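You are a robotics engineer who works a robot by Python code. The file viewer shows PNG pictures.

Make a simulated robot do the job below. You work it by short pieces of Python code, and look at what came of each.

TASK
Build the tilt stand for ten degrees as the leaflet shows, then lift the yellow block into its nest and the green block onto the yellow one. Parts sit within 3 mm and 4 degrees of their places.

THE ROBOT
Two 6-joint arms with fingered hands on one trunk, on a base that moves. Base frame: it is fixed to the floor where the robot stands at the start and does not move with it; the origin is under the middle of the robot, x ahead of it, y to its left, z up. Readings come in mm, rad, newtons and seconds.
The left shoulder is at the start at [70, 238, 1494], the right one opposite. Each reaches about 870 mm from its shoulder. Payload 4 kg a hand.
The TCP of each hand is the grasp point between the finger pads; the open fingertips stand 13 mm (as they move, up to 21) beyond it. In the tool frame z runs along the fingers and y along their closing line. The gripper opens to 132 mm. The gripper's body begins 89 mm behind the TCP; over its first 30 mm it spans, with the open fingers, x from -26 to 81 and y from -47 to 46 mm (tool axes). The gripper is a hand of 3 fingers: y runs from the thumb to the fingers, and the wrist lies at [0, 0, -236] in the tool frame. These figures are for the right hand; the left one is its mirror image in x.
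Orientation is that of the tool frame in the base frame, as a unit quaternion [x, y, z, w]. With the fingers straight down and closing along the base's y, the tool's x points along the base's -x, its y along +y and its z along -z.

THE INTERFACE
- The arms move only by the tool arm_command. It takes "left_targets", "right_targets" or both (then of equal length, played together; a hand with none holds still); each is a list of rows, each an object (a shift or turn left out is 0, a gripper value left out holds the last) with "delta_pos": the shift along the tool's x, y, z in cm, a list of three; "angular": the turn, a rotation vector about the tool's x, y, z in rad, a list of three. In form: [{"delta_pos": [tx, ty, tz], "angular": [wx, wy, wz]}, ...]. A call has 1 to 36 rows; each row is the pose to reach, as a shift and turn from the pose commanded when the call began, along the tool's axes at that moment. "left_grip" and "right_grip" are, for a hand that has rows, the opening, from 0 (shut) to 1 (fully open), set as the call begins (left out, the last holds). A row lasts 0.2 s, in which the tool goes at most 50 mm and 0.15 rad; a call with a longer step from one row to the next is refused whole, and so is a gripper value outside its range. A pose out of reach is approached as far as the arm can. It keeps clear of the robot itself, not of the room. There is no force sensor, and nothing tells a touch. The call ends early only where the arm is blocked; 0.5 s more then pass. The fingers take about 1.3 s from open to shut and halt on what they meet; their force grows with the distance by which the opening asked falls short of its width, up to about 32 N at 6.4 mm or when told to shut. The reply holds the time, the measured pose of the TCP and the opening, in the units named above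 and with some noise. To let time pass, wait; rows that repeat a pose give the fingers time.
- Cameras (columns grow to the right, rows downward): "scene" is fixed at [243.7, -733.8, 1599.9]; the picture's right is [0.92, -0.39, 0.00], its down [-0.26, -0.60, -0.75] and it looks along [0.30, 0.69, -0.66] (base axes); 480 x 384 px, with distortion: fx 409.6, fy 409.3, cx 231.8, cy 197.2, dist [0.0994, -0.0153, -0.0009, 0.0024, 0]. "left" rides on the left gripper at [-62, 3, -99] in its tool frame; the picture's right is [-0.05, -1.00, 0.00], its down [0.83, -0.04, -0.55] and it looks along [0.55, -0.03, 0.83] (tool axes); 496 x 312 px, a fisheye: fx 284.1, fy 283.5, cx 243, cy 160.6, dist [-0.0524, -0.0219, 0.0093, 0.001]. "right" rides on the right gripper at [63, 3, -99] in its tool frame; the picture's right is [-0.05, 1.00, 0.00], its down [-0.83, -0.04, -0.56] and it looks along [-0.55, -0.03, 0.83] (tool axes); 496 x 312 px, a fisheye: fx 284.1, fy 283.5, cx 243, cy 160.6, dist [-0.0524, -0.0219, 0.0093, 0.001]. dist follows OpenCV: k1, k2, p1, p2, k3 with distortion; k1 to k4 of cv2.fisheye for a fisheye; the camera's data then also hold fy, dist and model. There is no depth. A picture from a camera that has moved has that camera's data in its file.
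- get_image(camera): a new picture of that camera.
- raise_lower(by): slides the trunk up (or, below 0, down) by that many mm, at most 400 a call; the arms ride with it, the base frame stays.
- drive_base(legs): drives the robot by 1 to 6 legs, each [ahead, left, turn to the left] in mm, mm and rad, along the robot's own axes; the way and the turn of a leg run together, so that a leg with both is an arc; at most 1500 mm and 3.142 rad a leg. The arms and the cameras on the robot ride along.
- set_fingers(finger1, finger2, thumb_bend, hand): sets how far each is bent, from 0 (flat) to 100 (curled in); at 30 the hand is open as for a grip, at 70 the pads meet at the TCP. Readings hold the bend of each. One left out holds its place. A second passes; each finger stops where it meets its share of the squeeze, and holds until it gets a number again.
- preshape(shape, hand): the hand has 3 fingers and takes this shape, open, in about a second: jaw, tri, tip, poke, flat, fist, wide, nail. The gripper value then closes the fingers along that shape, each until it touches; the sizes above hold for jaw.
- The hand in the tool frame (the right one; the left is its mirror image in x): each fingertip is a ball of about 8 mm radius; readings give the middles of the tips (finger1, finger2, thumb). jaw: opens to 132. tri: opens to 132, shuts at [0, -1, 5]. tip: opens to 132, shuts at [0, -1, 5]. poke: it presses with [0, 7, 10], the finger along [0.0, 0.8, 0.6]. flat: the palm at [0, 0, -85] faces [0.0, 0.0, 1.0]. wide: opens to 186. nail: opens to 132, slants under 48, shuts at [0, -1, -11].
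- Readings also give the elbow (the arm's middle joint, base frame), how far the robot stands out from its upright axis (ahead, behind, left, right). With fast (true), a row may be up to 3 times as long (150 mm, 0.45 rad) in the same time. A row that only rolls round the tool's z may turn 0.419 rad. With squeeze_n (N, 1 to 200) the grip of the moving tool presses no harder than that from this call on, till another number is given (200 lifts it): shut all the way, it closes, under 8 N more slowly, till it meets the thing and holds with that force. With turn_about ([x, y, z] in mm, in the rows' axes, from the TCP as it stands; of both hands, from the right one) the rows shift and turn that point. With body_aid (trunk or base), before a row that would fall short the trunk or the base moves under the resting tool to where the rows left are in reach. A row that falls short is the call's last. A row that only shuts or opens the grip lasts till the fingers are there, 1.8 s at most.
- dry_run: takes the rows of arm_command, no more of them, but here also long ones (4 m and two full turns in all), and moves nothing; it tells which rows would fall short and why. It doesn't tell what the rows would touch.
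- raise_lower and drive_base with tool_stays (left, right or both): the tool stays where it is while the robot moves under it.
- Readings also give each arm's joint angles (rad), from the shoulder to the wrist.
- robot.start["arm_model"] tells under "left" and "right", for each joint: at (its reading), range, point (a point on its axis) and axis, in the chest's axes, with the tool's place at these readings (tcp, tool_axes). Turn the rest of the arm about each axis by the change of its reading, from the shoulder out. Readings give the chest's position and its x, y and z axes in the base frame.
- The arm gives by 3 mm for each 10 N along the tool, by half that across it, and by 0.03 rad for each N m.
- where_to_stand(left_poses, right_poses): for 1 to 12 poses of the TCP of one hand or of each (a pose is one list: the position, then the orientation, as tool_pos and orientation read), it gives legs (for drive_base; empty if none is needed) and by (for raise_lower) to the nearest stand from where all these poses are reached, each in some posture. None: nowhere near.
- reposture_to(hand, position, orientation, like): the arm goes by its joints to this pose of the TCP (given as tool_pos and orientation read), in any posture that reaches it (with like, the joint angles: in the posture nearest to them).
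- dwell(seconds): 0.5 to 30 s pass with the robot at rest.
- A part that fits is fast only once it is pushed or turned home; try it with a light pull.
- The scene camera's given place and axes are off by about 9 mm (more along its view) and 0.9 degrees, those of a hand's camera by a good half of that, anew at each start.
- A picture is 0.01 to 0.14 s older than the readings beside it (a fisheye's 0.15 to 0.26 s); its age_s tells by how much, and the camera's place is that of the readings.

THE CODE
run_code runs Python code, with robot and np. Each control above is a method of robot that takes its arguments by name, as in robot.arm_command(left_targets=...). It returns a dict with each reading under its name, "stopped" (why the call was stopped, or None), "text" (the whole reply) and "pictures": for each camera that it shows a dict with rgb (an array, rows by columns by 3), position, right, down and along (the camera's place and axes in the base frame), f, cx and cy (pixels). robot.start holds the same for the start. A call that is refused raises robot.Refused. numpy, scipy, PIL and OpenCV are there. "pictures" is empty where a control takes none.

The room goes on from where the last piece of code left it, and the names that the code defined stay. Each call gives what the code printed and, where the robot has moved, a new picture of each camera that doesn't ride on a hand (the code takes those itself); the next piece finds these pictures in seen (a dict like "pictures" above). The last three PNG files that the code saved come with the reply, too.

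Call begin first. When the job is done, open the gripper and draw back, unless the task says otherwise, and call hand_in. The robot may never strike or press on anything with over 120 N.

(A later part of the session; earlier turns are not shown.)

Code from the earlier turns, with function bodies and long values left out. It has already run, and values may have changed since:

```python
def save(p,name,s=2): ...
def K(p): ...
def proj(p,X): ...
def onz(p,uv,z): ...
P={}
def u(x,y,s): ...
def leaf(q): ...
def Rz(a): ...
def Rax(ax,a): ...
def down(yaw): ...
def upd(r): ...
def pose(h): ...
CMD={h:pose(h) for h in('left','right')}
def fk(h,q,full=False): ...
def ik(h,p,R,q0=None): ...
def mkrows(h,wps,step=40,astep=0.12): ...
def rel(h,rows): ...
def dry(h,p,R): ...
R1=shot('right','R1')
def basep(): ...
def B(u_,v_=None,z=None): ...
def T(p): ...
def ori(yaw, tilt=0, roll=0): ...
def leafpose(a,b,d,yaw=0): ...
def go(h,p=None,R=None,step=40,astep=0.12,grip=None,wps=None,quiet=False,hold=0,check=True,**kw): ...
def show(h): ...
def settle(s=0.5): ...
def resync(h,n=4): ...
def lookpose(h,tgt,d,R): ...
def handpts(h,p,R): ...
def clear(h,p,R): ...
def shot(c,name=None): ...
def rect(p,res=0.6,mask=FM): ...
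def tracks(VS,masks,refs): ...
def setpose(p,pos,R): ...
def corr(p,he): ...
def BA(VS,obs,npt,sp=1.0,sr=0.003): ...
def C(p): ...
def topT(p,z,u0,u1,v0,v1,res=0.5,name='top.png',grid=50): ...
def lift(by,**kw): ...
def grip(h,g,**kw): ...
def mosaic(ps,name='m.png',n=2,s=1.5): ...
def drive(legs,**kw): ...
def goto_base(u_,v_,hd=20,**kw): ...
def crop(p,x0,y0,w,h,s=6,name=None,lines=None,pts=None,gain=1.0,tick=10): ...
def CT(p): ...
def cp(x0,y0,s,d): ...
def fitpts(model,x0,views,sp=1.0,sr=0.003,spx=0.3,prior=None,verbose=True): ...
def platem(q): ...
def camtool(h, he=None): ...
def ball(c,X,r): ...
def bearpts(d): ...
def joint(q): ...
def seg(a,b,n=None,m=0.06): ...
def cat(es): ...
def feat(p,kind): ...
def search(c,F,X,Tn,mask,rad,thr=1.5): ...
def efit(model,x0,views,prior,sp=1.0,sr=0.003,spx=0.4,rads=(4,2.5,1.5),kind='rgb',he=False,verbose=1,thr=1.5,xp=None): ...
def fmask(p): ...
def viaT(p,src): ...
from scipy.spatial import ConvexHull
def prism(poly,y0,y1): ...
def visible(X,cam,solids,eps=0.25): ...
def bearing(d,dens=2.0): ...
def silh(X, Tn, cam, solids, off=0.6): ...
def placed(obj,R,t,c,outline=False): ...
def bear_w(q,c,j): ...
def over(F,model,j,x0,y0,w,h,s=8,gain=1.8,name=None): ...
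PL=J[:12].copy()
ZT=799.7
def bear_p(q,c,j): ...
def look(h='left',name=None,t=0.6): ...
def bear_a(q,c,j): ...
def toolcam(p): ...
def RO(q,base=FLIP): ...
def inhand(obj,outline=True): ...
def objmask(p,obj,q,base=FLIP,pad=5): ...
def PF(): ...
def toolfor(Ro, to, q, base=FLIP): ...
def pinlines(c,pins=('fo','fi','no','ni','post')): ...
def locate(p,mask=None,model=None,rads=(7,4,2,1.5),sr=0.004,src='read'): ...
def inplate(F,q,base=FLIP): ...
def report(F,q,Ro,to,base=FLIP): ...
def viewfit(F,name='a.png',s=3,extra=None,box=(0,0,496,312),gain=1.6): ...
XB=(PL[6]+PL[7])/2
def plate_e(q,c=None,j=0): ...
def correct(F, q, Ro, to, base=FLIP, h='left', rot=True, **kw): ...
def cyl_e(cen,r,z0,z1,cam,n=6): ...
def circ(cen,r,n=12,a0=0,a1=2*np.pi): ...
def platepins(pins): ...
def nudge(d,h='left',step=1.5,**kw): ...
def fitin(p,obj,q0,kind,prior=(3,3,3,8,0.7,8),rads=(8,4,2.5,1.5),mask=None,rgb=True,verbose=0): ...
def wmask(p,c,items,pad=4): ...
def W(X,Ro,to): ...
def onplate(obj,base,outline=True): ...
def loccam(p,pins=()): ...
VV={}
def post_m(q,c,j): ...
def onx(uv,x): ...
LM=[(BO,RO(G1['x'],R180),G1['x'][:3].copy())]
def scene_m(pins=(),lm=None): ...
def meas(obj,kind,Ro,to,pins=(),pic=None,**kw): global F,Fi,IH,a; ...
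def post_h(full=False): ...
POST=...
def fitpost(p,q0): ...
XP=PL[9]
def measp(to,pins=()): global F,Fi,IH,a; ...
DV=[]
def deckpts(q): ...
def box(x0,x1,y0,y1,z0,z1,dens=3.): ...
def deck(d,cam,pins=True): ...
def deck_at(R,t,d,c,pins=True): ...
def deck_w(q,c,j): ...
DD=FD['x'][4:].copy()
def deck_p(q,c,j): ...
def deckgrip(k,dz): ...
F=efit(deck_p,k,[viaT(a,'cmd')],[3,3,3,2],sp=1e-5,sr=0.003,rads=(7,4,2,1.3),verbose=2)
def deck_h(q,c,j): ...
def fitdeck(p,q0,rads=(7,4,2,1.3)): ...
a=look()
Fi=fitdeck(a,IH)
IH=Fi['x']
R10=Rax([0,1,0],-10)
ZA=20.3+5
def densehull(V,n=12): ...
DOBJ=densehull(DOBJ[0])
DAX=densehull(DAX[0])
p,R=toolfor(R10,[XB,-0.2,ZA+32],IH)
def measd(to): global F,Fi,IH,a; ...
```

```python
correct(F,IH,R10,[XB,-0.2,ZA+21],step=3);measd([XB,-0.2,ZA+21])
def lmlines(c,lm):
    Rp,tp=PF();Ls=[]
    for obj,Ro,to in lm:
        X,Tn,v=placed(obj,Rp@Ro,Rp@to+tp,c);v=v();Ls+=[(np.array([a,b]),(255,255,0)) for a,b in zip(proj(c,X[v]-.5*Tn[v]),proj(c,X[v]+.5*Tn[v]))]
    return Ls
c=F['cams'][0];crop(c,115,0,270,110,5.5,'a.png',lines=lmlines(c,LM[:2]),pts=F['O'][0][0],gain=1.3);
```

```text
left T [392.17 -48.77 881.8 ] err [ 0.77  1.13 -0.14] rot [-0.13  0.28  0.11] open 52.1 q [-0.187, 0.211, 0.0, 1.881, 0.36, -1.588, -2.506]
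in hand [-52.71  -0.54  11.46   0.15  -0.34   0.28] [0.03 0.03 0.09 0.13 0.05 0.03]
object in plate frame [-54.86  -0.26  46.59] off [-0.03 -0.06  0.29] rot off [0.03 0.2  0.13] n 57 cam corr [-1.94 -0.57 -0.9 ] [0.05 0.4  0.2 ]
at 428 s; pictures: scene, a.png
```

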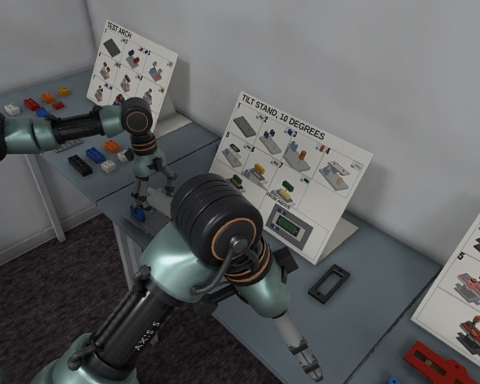

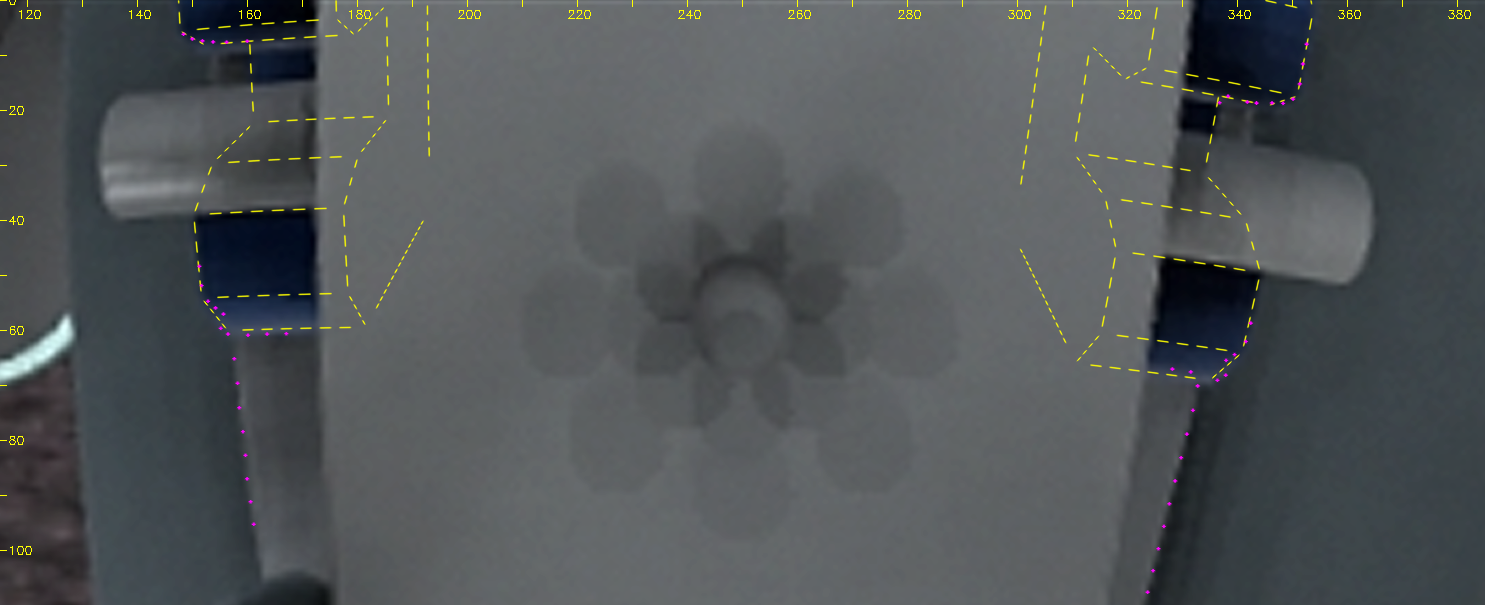

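```python
IH0=IH.copy()
for dz in(13,7,2.5):
    correct(F,IH,R10,[XB,-0.2,ZA+dz],step=2,rot=False,quiet=True);e,er=measd([XB,-0.2,ZA+dz])
    if abs(e[2])>1.8 or np.abs(IH-IH0).max()>1.5: print('halt');break
c=F['cams'][0];crop(c,115,0,270,110,5.5,'a.png',lines=lmlines(c,LM[:2]),pts=F['O'][0][0],gain=1.3);
```

```text
in hand [-52.69  -0.63  11.82  -0.17  -0.06   0.21] [0.03 0.03 0.09 0.14 0.05 0.03]
object in plate frame [-54.3   -0.92  37.04] off [ 0.53 -0.72 -1.26] rot off [-0.18 -0.3   0.03] n 64 cam corr [-2.3  -1.13 -1.39] [-0.18  0.39  0.36]
in hand [-52.75  -0.61  11.81  -0.11  -0.04   0.19] [0.04 0.03 0.09 0.14 0.05 0.03]
object in plate frame [-54.57   0.4   33.33] off [0.26 0.6  1.03] rot off [-0.08 -0.58 -0.04] n 64 cam corr [-2.74 -1.77 -0.93] [-0.44  0.35  0.46]
in hand [-52.63  -0.62  11.96  -0.15  -0.06   0.21] [0.04 0.03 0.11 0.16 0.06 0.03]
object in plate frame [-54.59  -1.65  26.51] off [ 0.23 -1.45 -1.29] rot off [-0.24 -0.46  0.05] n 74 cam corr [-1.86 -1.47 -0.76] [-0.33  0.34  0.29]
at 433 s; pictures: scene, a.png
```

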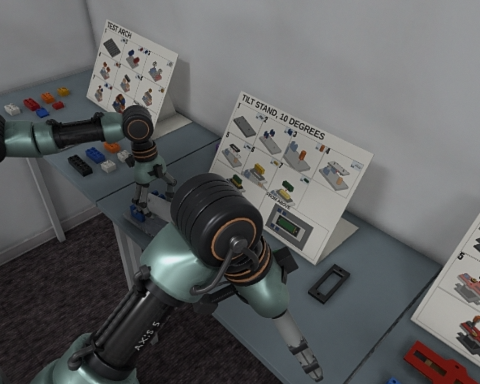

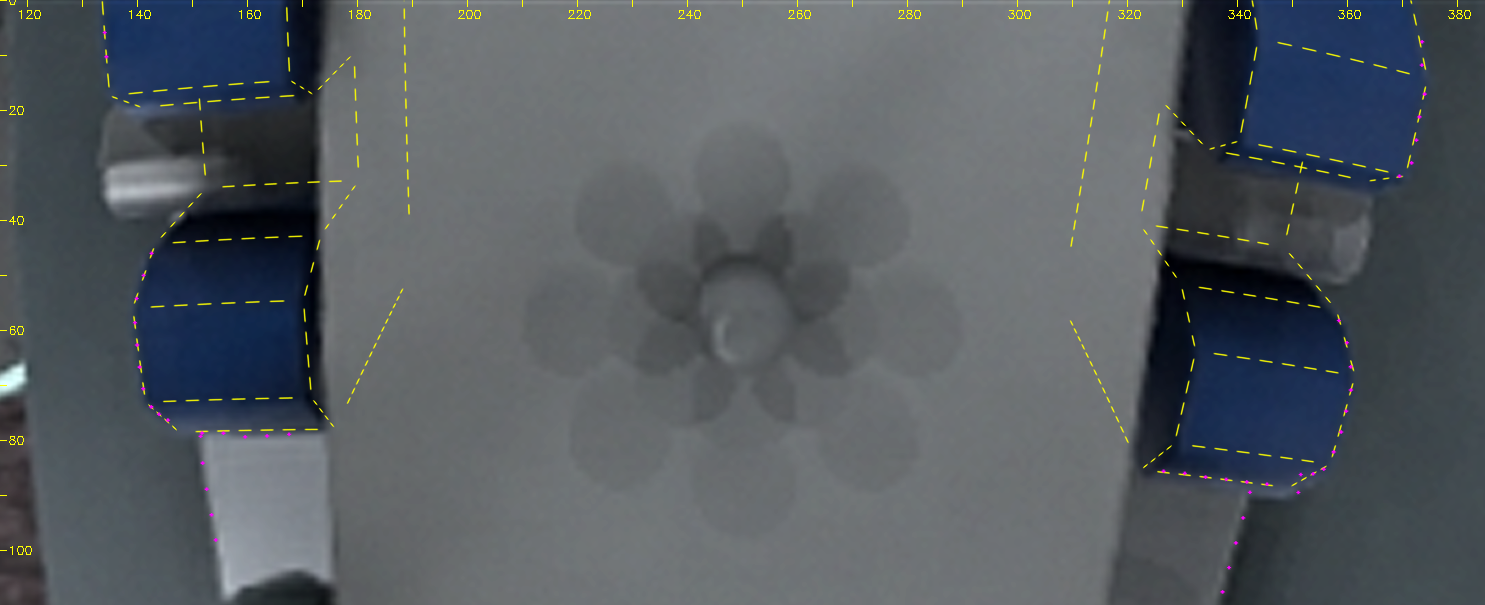

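```python
nudge([0,0.9,0],step=1);e,er=measd([XB,-0.2,ZA])
nudge([0,-0.4*e[1],-1.8],step=1);e,er=measd([XB,-0.2,ZA])
c=F['cams'][0];crop(c,115,0,270,110,5.5,'a.png',lines=lmlines(c,LM[:2]),pts=F['O'][0][0],gain=1.3);
```

```text
left T [392.99 -50.03 862.4 ] err [ 0.75 -0.73 -0.39] rot [-0.13  0.28  0.11] open 51.9 q [-0.187, 0.197, 0.0, 1.822, 0.346, -1.534, -2.531]
in hand [-52.71  -0.62  11.91  -0.14  -0.03   0.2 ] [0.04 0.03 0.1  0.16 0.06 0.03]
object in plate frame [-54.6    0.12  26.89] off [0.22 0.32 1.59] rot off [-0.21 -0.49  0.04] n 72 cam corr [-2.22 -1.87 -2.47] [-0.34  0.35  0.31]
left T [393.31 -48.87 861.1 ] err [1.19 0.45 0.11] rot [-0.21  0.21  0.12] open 51.9 q [-0.187, 0.197, 0.0, 1.815, 0.346, -1.527, -2.532]
in hand [-52.53  -0.64  11.56   0.25  -0.31   0.22] [0.05 0.03 0.1  0.14 0.06 0.03]
object in plate frame [-54.75   0.22  25.49] off [0.07 0.42 0.19] rot off [ 0.3  -0.24  0.12] n 70 cam corr [-2.54 -1.61 -1.31] [-0.33  0.32  0.28]
at 436 s; pictures: scene, a.png
```

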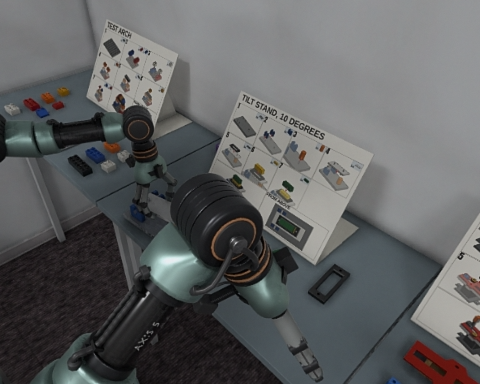

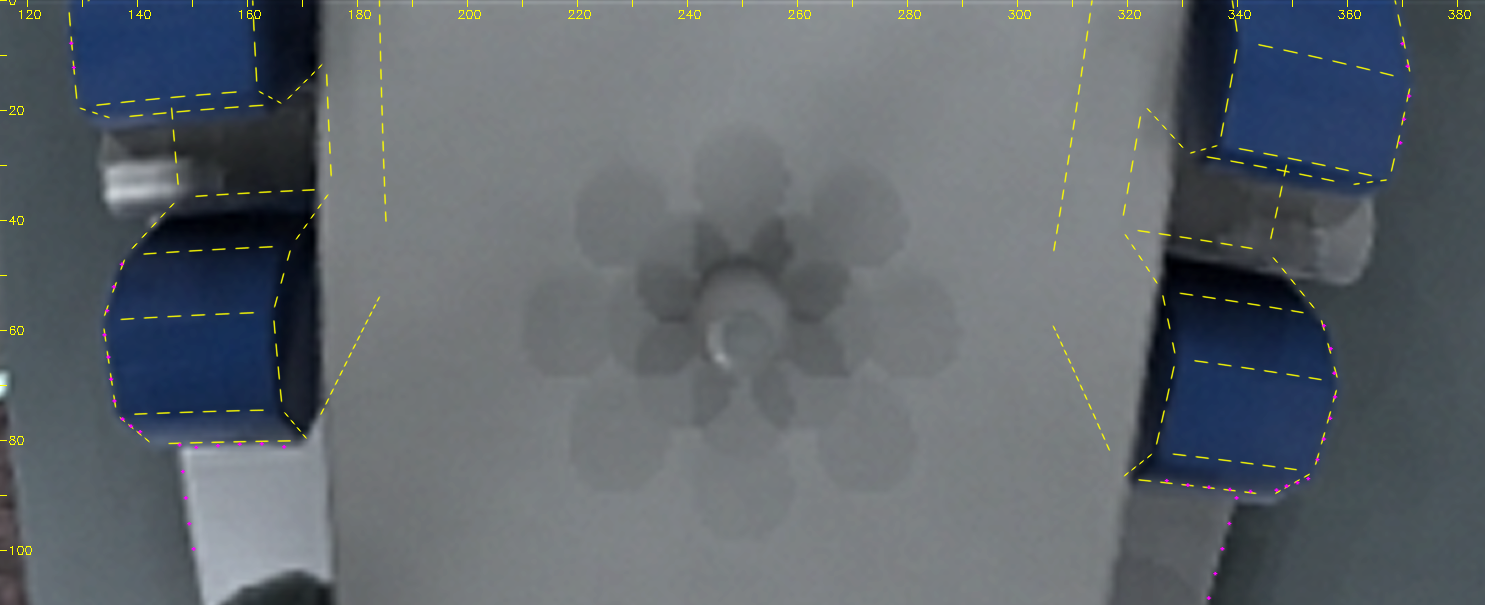

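```python
nudge([0,0,-0.8],step=1);e,er=measd([XB,-0.2,ZA])
grip('left',0.55,squeeze_n=5);settle(0.8)
nudge([0,0,55],step=8);a0=look()
go('left',B(385,-45,925),ori(-180,5),grip=1.0,squeeze_n=20);a1=look()
go('left',B(400,-60,925),ori(-83,0));a2=look()
go('left',B(440,-50,920),ori(0,-5));a3=look()
mosaic([a0,a1,a2,a3])
```

```text
left T [393.12 -48.8  860.9 ] err [1.   0.52 0.71] rot [-0.14  0.12  0.13] open 51.9 q [-0.187, 0.195, 0.0, 1.815, 0.344, -1.527, -2.532]
in hand [-52.52  -0.68  11.51   0.47  -0.2    0.22] [0.05 0.03 0.1  0.14 0.06 0.03]
object in plate frame [-54.8    0.16  25.32] off [0.03 0.36 0.02] rot off [ 0.58 -0.34  0.15] n 73 cam corr [-2.59 -1.78 -1.33] [-0.38  0.29  0.26]
open 72.0 [48.0, 48.0, 48.0] [[-12.1, 44.0, 4.5], [11.5, 44.1, 4.6], [0.6, -45.1, 3.1]]
left T [393.13 -49.65 914.7 ] err [ 1.01 -0.34 -0.49] rot [-0.3   0.13  0.12] open 72.3 q [-0.178, 0.237, 0.0, 1.976, 0.387, -1.681, -2.463]
left T [385.6  -43.72 925.2 ] err [0.6  1.28 0.2 ] rot [-0.1  -0.11  0.41] open 131.9 q [-0.187, 0.042, 0.0, 2.042, 0.005, -1.775, -1.11]
left T [399.63 -60.43 924.6 ] err [-0.37 -0.43 -0.4 ] rot [ 0.16 -0.02  0.17] open 131.9 q [-0.063, 0.04, 0.0, 1.925, 0.04, -1.864, 0.583]
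left T [439.32 -49.33 920.5 ] err [-0.68  0.67  0.5 ] rot [-0.05  0.01 -0.17] open 131.9 q [0.086, 0.154, 0.0, 1.733, 0.201, -1.894, 2.051]
at 453 s; pictures: scene, m.png
```

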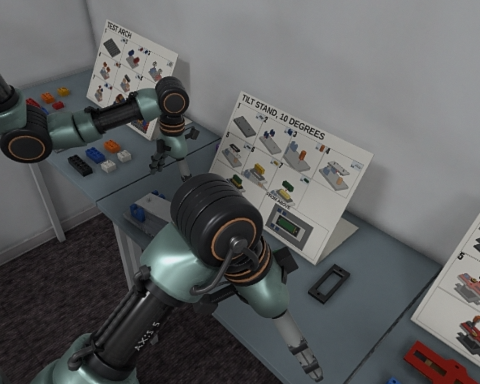

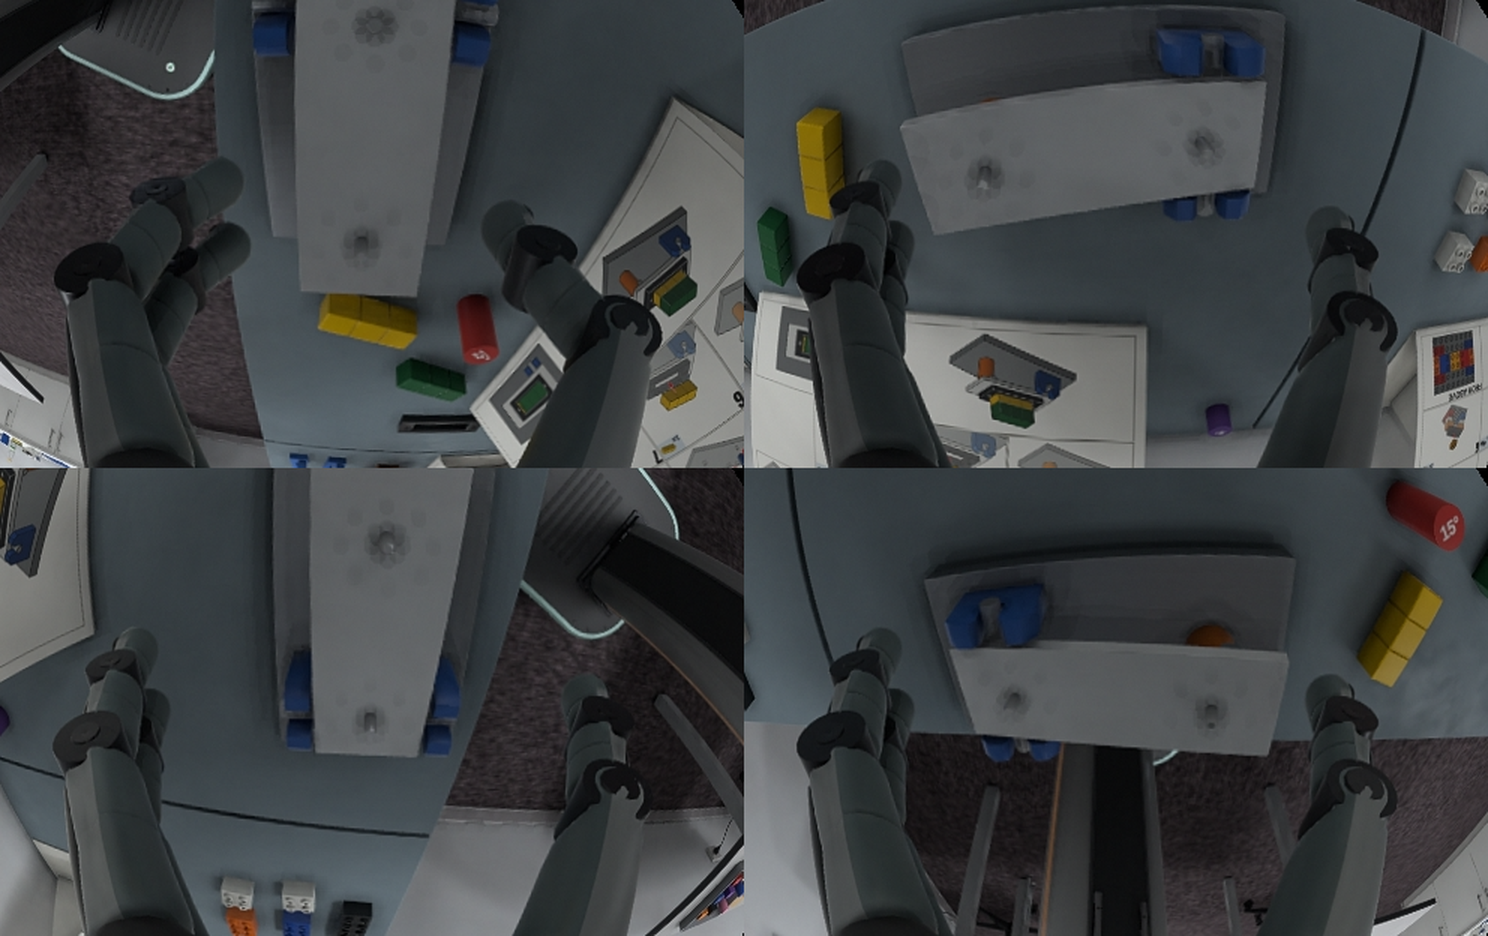

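```python
def assembly(items,plate=True):
    """items: function q-> list of (objfun(cam_local)->obj, R, t, outline) in plate frame"""
    def m(q,c,j):
        Rp,tp=PF();Xs=[];Ts=[];vs=[];sol=[]
        if plate: X,Tn=plate_e(PL);Xs.append(X);Ts.append(Tn);vs.append(lambda n=len(X):np.ones(n,bool))
        for of,Ro,to,ol in items(q):
            R=Rp@Ro;t=Rp@to+tp;cl=R.T@(c['position']-t);obj=of(cl) if callable(of) else of
            x,tn,v=placed(obj,R,t,c,ol);Xs.append(x);Ts.append(tn);vs.append(v);sol.append((R,t,cl,obj[2]))
        XX=np.vstack(Xs)
        def vis():
            ok=np.concatenate([v() for v in vs])
            for R,t,cl,s in sol: ok&=visible((XX-t)@R,cl,s)
            return ok
        return XX,np.vstack(Ts),vis
    return m
BEAR=[(o,R,t,True) for o,R,t in LM[:2]]
dk=lambda cl: deck(DD,cl)
mD=assembly(lambda q:BEAR+[(dk,RO(q,R10),q[:3],False)])
GD=efit(mD,[XB,0,ZA,0,0,0],[viaT(p,'read') for p in(a0,a1,a2,a3)],[2,2,2,2,2,2],sp=2,sr=0.004,rads=(7,3.5,2,1.3),verbose=2)
mosaic([over(GD,mD,1,90,0,290,170,2.6),over(GD,mD,3,100,40,290,170,2.6),over(GD,mD,2,110,30,290,170,2.6),over(GD,mD,0,110,0,290,170,2.6)],s=1)
```

```text
x [-55.15   0.3   25.27   0.2   -0.22   0.08] 
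 sd [0.04 0.04 0.07 0.09 0.05 0.03] n 1662 med px 0.20
[[-2.53 -2.38 -1.72 -0.5   0.28  0.23]
 [-0.24 -2.94 -0.63 -0.35 -0.19 -0.21]
 [ 0.73  0.5   0.62 -0.01 -0.17 -0.1 ]
 [-2.3  -0.32  0.99  0.07  0.33  0.27]]
at 453 s; pictures: m.png
```

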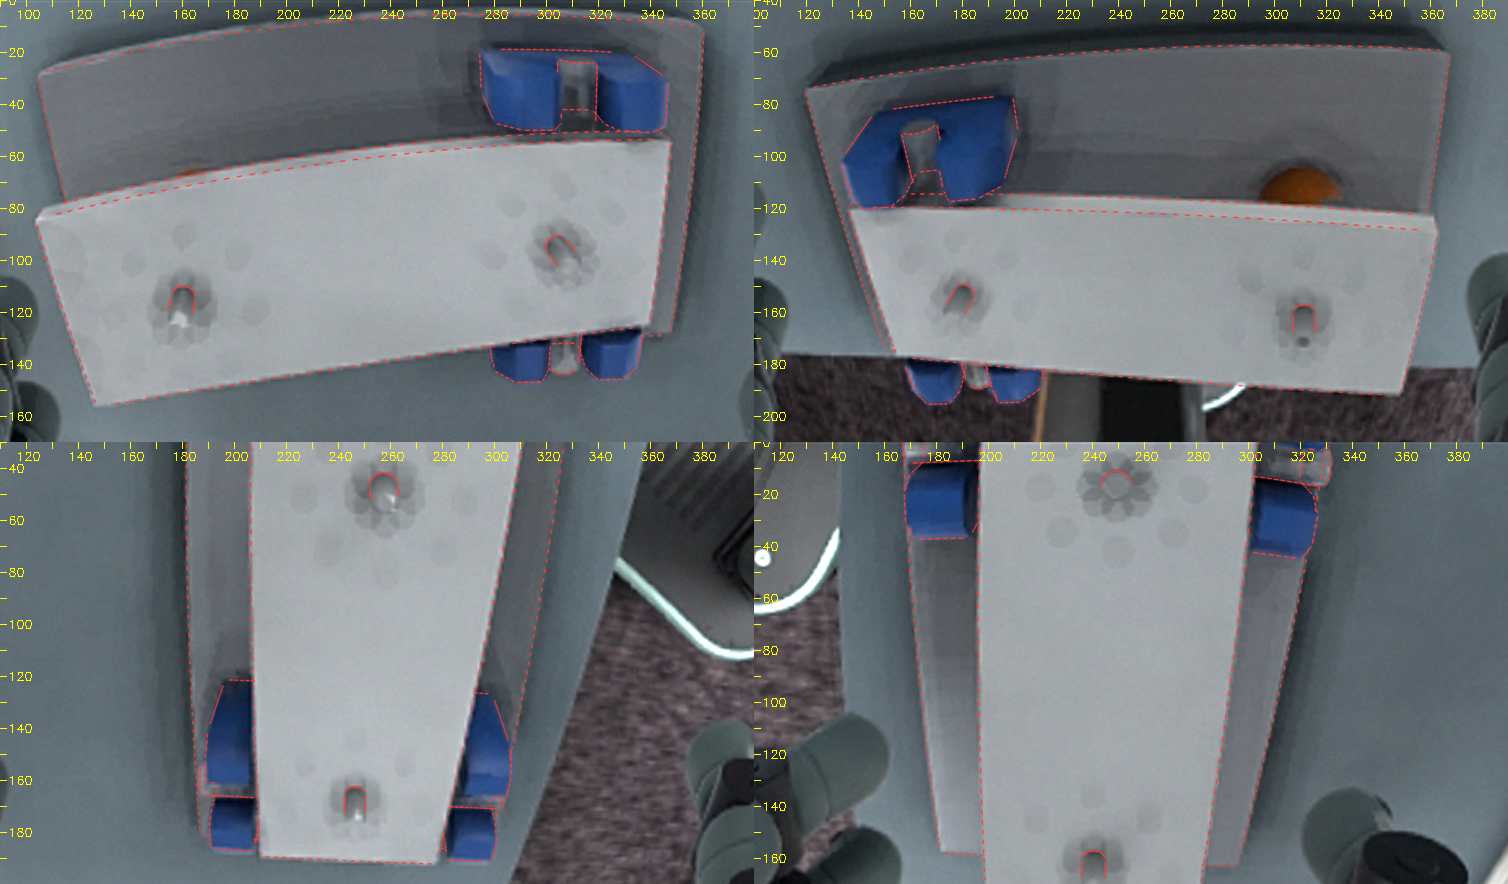

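```python
DKR,DKt=RO(GD['x'],R10),GD['x'][:3].copy()
crop(VV['e'],150,55,180,85,8,'a.png',gain=2.5);crop(VV['b'],205,30,95,150,7,'b.png',gain=2.5);crop(P['V1'],200,105,115,90,9,'c.png',gain=2.5);
```

```text
at 453 s; pictures: a.png, b.png, c.png
```

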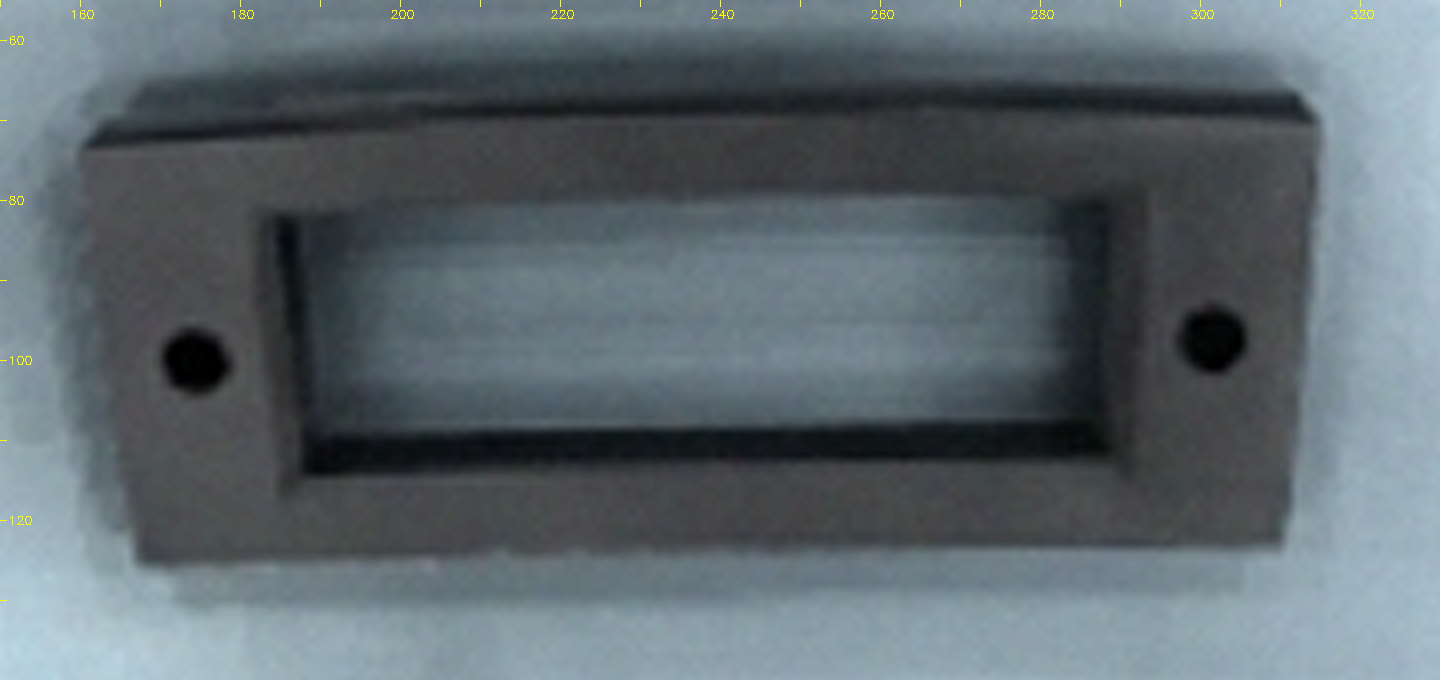

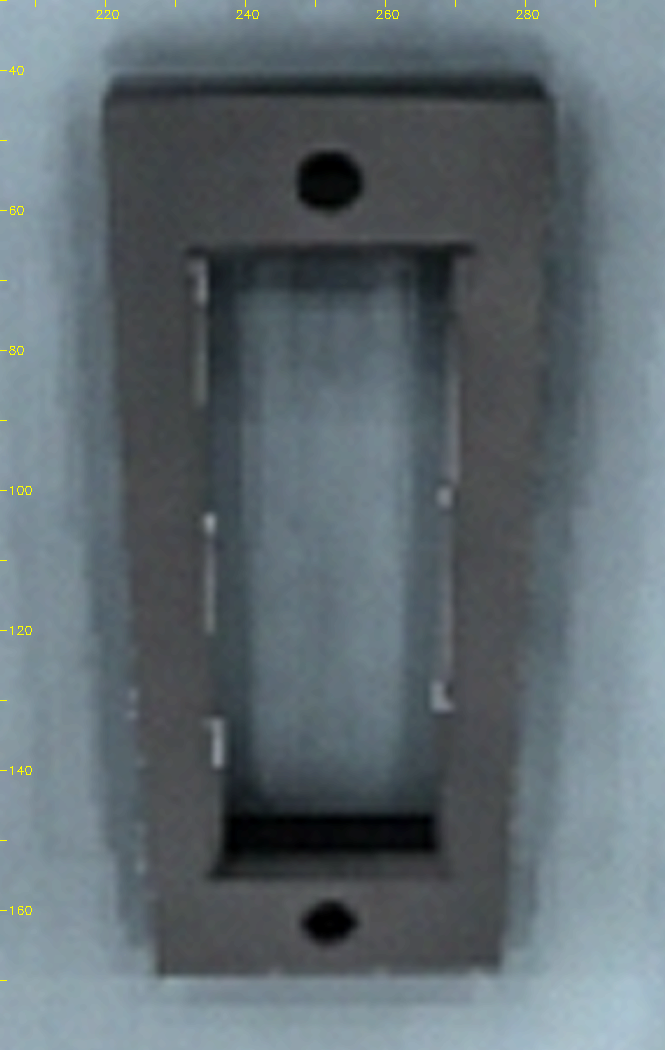

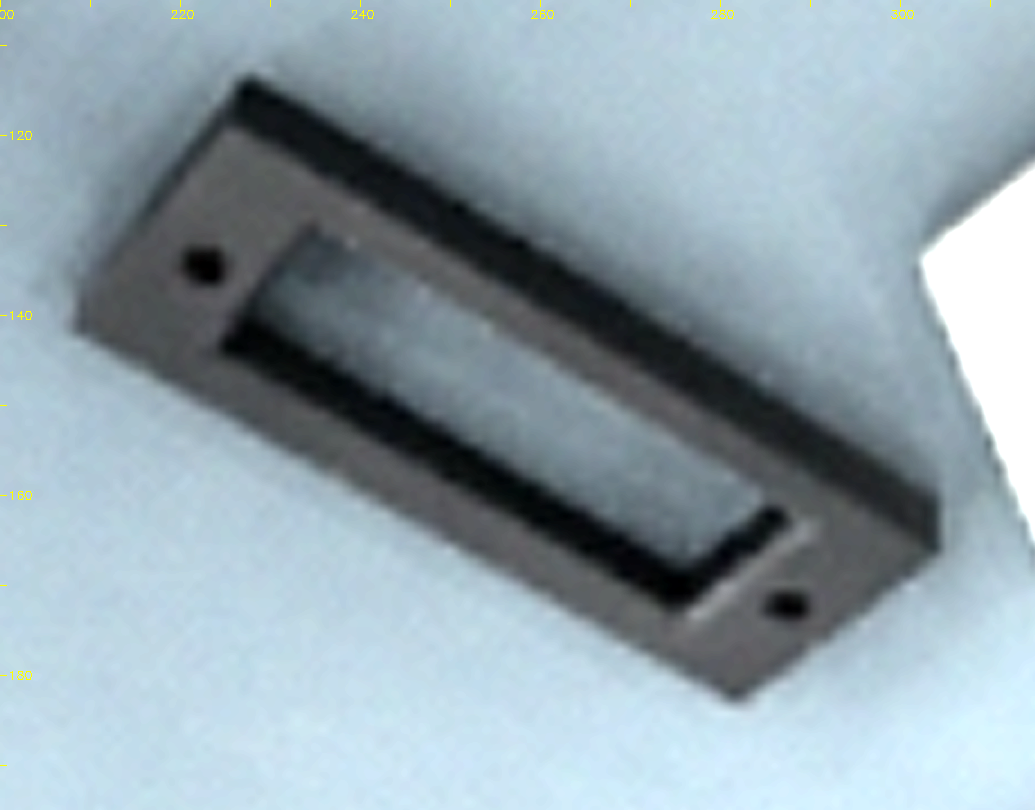

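```python
def nestpts(q):
    L,Wd,H,xh=q[4:8];R=Rz(q[3]);d={}
    for a,sx in(('f',1),('n',-1)):
        d[a+'h']=(sx*xh,0,H)
        for b,sy in(('l',1),('r',-1)): d[a+b]=(sx*L/2,sy*Wd/2,H);d[a+b+'b']=(sx*L/2,sy*Wd/2,0)
    return {k:R@np.array(v)+q[:3] for k,v in d.items()}
vw=[(viaT(VV['e'],'read'),cp(150,55,8,dict(fr=(80,152),nr=(1323,125),fl=(135,564),nl=(1284,549),nrb=(1297,92),fh=(196,361),nh=(1212,340)))),
(viaT(VV['b'],'read'),cp(205,30,7,dict(nr=(103,101),nl=(555,101),fr=(157,975),fl=(501,973),nrb=(113,77),nlb=(538,76),nh=(329,181),fh=(329,921)))),
(viaT(P['V1'],'read'),cp(200,105,9,dict(nl=(224,122),nlb=(247,74),nr=(74,326),fr=(737,703),fl=(942,550),flb=(939,496),nh=(204,266),fh=(787,605))))]
N0,cc=fitpts(nestpts,np.array([565,-480,ZT,4,112,43,10,46.88]),vw,prior=[20,20,1,10,20,20,20,0.1],spx=0.3)
def nest(d,cam=None):
    L,Wd,H,xh,rh,wl,ww,hc=d;X,Tn,_=box(-L/2,L/2,-Wd/2,Wd/2,0,H,(36,16,2));es=[(X,Tn)]
    for s in(1,-1):
        es.append(circ([s*xh,0,H],rh,14))
        for z in(0,hc):
            es.append(seg((-wl/2,s*ww/2,z),(wl/2,s*ww/2,z),18));es.append(seg((s*wl/2,-ww/2,z),(s*wl/2,ww/2,z),8,0.12))
    c_=H-hc;sol=[]
    for s in(1,-1):
        pr=[(wl/2,0),(wl/2,hc),(wl/2+c_,H),(L/2,H),(L/2,0)];V=np.array([(s*x,y,z) for x,z in pr for y in(-Wd/2,Wd/2)]);sol.append(np.unique(np.round(ConvexHull(V).equations,6),axis=0))
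        pr=[(ww/2,0),(ww/2,hc),(ww/2+c_,H),(Wd/2,H),(Wd/2,0)];V=np.array([(x,s*y,z) for y,z in pr for x in(-L/2,L/2)]);sol.append(np.unique(np.round(ConvexHull(V).equations,6),axis=0))
    return (*cat(es),sol)
def nest_w(q,c,j): return placed(nest(q[4:12]),Rz(q[3]),q[:3],c)
FN=efit(nest_w,np.r_[N0,3.2,76,25.5,N0[6]-2],cc,[1,1,.5,1,2,2,2,.05,1,2,2,2],sp=0.4,sr=0.002,rads=(3,2,1.3),verbose=2)
over(FN,nest_w,0,150,55,180,85,7,2.5,'a.png');over(FN,nest_w,2,200,105,115,90,8,2.5,'b.png');
```

```text
x [ 563.32 -482.69  799.42    3.88  111.16   43.05   10.2    46.84] 
sd [0.79 0.79 0.74 0.15 0.36 0.21 0.39 0.1 ] rms px 0.24754307717339558
[[-0.36 -0.48  0.24  0.01 -0.02 -0.09]
 [ 0.15  0.17  0.19 -0.05  0.01 -0.05]
 [-0.65  0.21 -1.14 -0.1  -0.13  0.31]]
x [ 563.44 -482.58  799.47    3.88  111.24   43.33   10.31   46.85    3.02   76.4    26.21    8.29] 
 sd [0.33 0.31 0.34 0.08 0.16 0.08 0.11 0.05 0.04 0.16 0.09 0.13] n 748 med px 0.16
[[ 0.02 -0.01 -0.1  -0.05 -0.04  0.05]
 [ 0.13 -0.05  0.07 -0.04 -0.01 -0.01]
 [-0.05  0.03  0.07  0.01  0.03 -0.08]]
at 453 s; pictures: a.png, b.png
```

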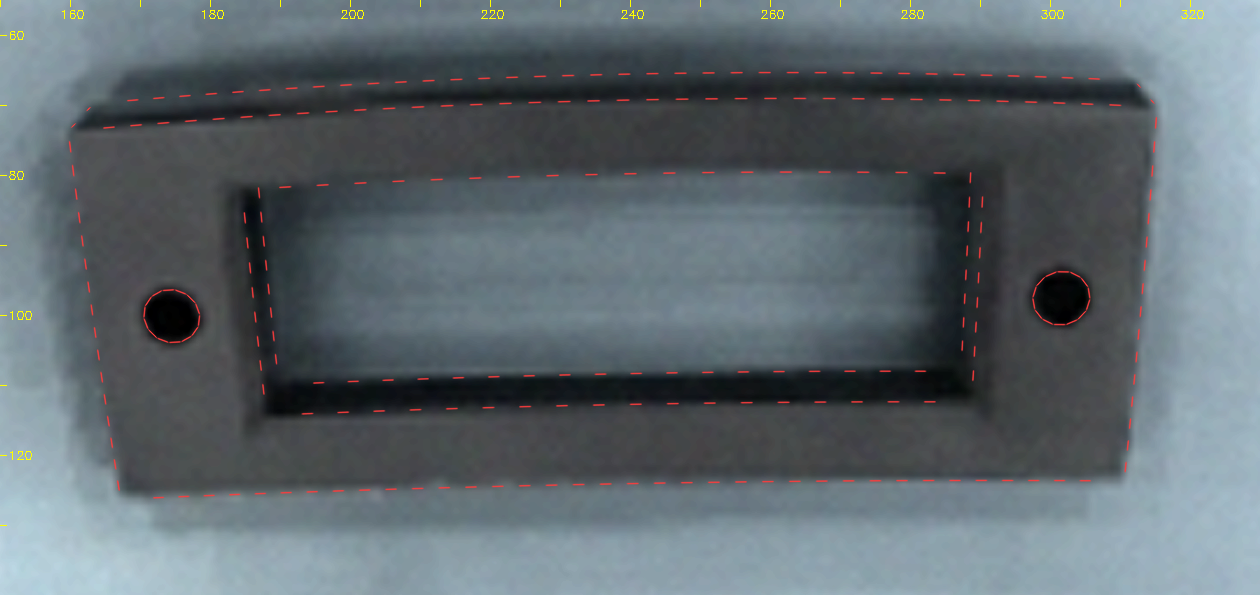

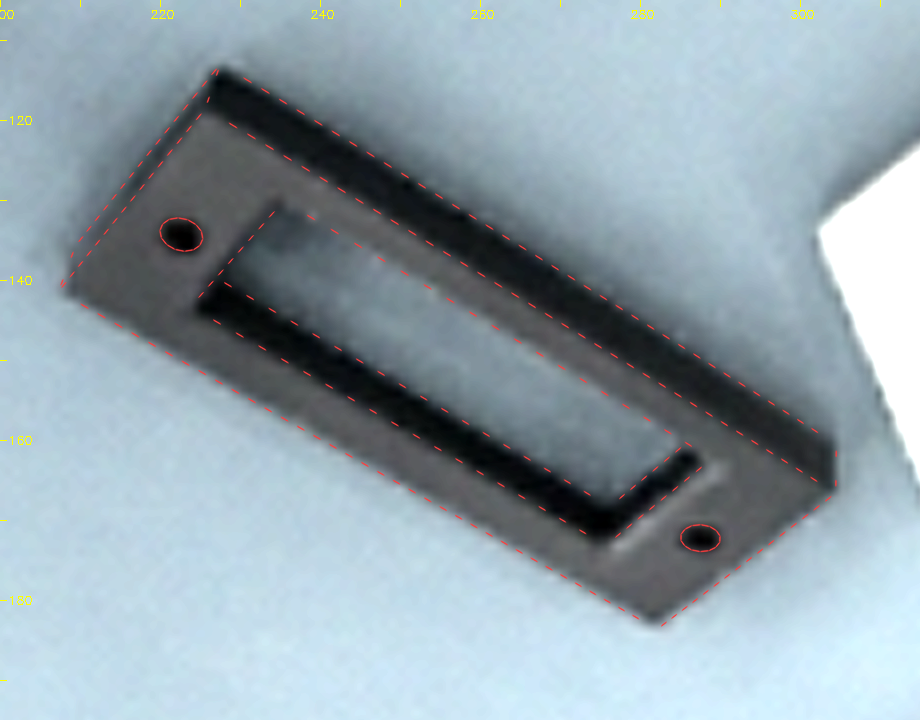

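```python
ND=FN['x'][4:].copy();NO=nest(ND);NK=FN['x'][:4].copy()
def nest_p(q,c,j): return placed(NO,Rz(q[3]),q[:3],c)
go('left',wps=[(B(420,-60,925),ori(-90)),(B(400,-65,925),ori(-176))],grip=0.47)
goto_base(0,-570,-5);resync('left',2);print(T(CMD['left'][0]))
def nestgrip(k,dz): return B(k[0],k[1],k[2]+13+dz),ori(k[3]-180)
go('left',*nestgrip(NK,50),step=15);a=look()
F=efit(nest_p,NK,[viaT(a,'cmd')],[3,3,3,2],sp=1e-5,sr=0.003,rads=(8,4,2,1.3),verbose=2);k=F['x']
go('left',*nestgrip(k,12),step=6);a=look()
def nest_h(q,c,j): return placed(NO,RO(q),q[:3],c)
def fitnest(p,q0,rads=(7,4,2,1.3)):
    tc=toolcam(p);tc['mask']=fmask(p);F=efit(nest_h,q0,[tc],[3,3,3,4,4,4],sp=1e-5,sr=1e-8,rads=rads,verbose=0);print('in hand',F['x'],F['sd']);return F
Fi=fitnest(a,[0,0,25,0,0,0]);print(a['tips']);over(Fi,nest_h,0,80,0,330,260,4,2,'a.png');
```

```text
left T [398.86 -65.47 925.1 ] err [-1.14 -0.47  0.1 ] rot [0.   0.   0.01] open 61.1 q [-0.059, 0.023, 0.0, 1.923, 0.024, -1.862, -1.051]
base [   5.46 -574.73    0.  ] -4.870141258611998 chest [   7.36 -578.29 1421.  ]
[ 463.19 -523.49  925.4 ]
left T [ 563.56 -483.08  859.9 ] err [ 0.12 -0.5  -2.57] rot [-0.08  0.24  0.25] open 61.1 q [0.162, 0.216, 0.0, 1.438, 0.215, -1.606, -1.093]
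x [ 564.07 -481.43  801.7     3.58] 
 sd [0.35 0.47 0.28 0.18] n 234 med px 0.36
[[ 0.    0.    0.   -0.21 -0.07 -0.04]]
left T [ 565.07 -481.29  824.5 ] err [ 1.    0.14 -2.2 ] rot [-0.1   0.13  0.08] open 61.1 q [0.176, 0.201, 0.0, 1.309, 0.201, -1.487, -1.124]
in hand [-0.68  0.19 24.87 -0.11 -0.75 -0.11] [0.05 0.03 0.11 0.25 0.11 0.04]
[[-11.9  37.8   4.8]
 [ 12.4  39.2   5. ]
 [  0.1 -39.9   3.8]]
at 470 s; pictures: scene, a.png
```

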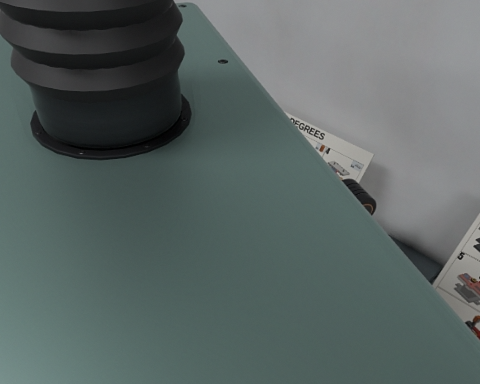

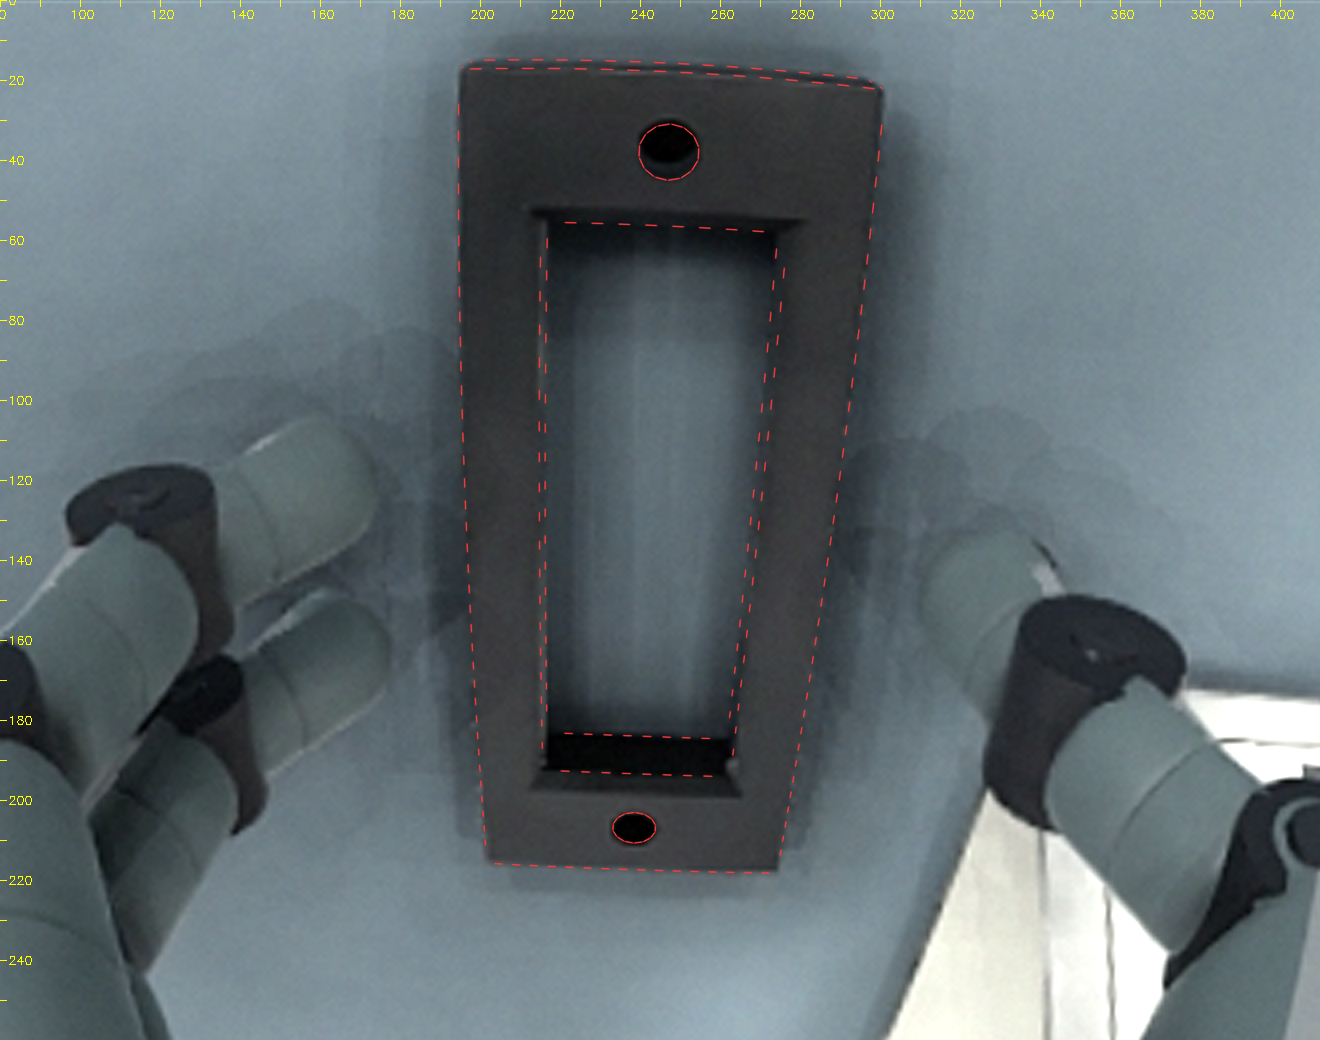

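```python
FN=efit(nest_w,FN['x'],[viaT(VV['e'],'read'),viaT(VV['b'],'read'),viaT(P['V1'],'read'),viaT(a,'read'),viaT(DV[2],'read')],[1,1,.5,1,2,2,2,.05,1,2,2,2],sp=1.2,sr=0.003,rads=(5,3,2,1.3),verbose=2,xp=np.r_[FN['x'][:7],46.88,FN['x'][8:]])
ND=FN['x'][4:].copy();NO=nest(ND);Fi=fitnest(a,Fi['x'])
R=CMD['left'][1]@Rax([1,0,0],-0.9);q=Fi['x']
go('left',CMD['left'][0]+CMD['left'][1]@np.array([q[0],q[1]+0.4,q[2]-15]),R,step=3);a=look();Fi=fitnest(a,[0,0,15,0.9,0,0]);q=Fi['x']
go('left',CMD['left'][0]+[0,0,-(q[2]-12.7)],step=1);a=look();Fi=fitnest(a,[0,0,13,0.9,0,0]);print(a['tips']);over(Fi,nest_h,0,80,0,330,260,4,2,'a.png');
```

```text
x [ 563.58 -482.38  799.58    3.86  111.2    43.36   10.19   46.88    2.97   76.25   26.17    8.38] 
 sd [0.51 0.5  0.4  0.09 0.16 0.08 0.09 0.05 0.03 0.15 0.07 0.1 ] n 1148 med px 0.18
[[-0.36 -0.53  0.24 -0.1  -0.1  -0.02]
 [ 0.56  0.02  0.43 -0.14 -0.03 -0.06]
 [-0.67  0.11 -0.83 -0.11 -0.06  0.17]
 [-1.15 -0.72 -0.12 -0.14  0.   -0.06]
 [-0.46  0.33  0.52  0.1  -0.04 -0.02]]
in hand [-0.7   0.19 24.82 -0.13 -0.68 -0.11] [0.05 0.03 0.11 0.26 0.12 0.04]
left T [ 563.74 -481.13  816.1 ] err [ 0.33  0.93 -0.79] rot [-0.15 -0.02  0.19] open 61.1 q [0.175, 0.204, 0.0, 1.278, 0.218, -1.45, -1.133]
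in hand [-0.54 -0.09 16.12  0.92 -0.43 -0.09] [0.04 0.03 0.1  0.25 0.11 0.04]
left T [ 564.64 -483.05  814.2 ] err [ 1.23 -0.99  0.73] rot [-0.06 -0.15  0.19] open 61.2 q [0.176, 0.201, 0.0, 1.271, 0.213, -1.443, -1.133]
in hand [-0.23 -0.5  14.07  0.52 -0.76 -0.1 ] [0.04 0.03 0.1  0.25 0.1  0.04]
[[-11.9  37.8   4.8]
 [ 12.4  39.2   5. ]
 [  0.1 -39.9   3.8]]
at 473 s; pictures: scene, a.png
```

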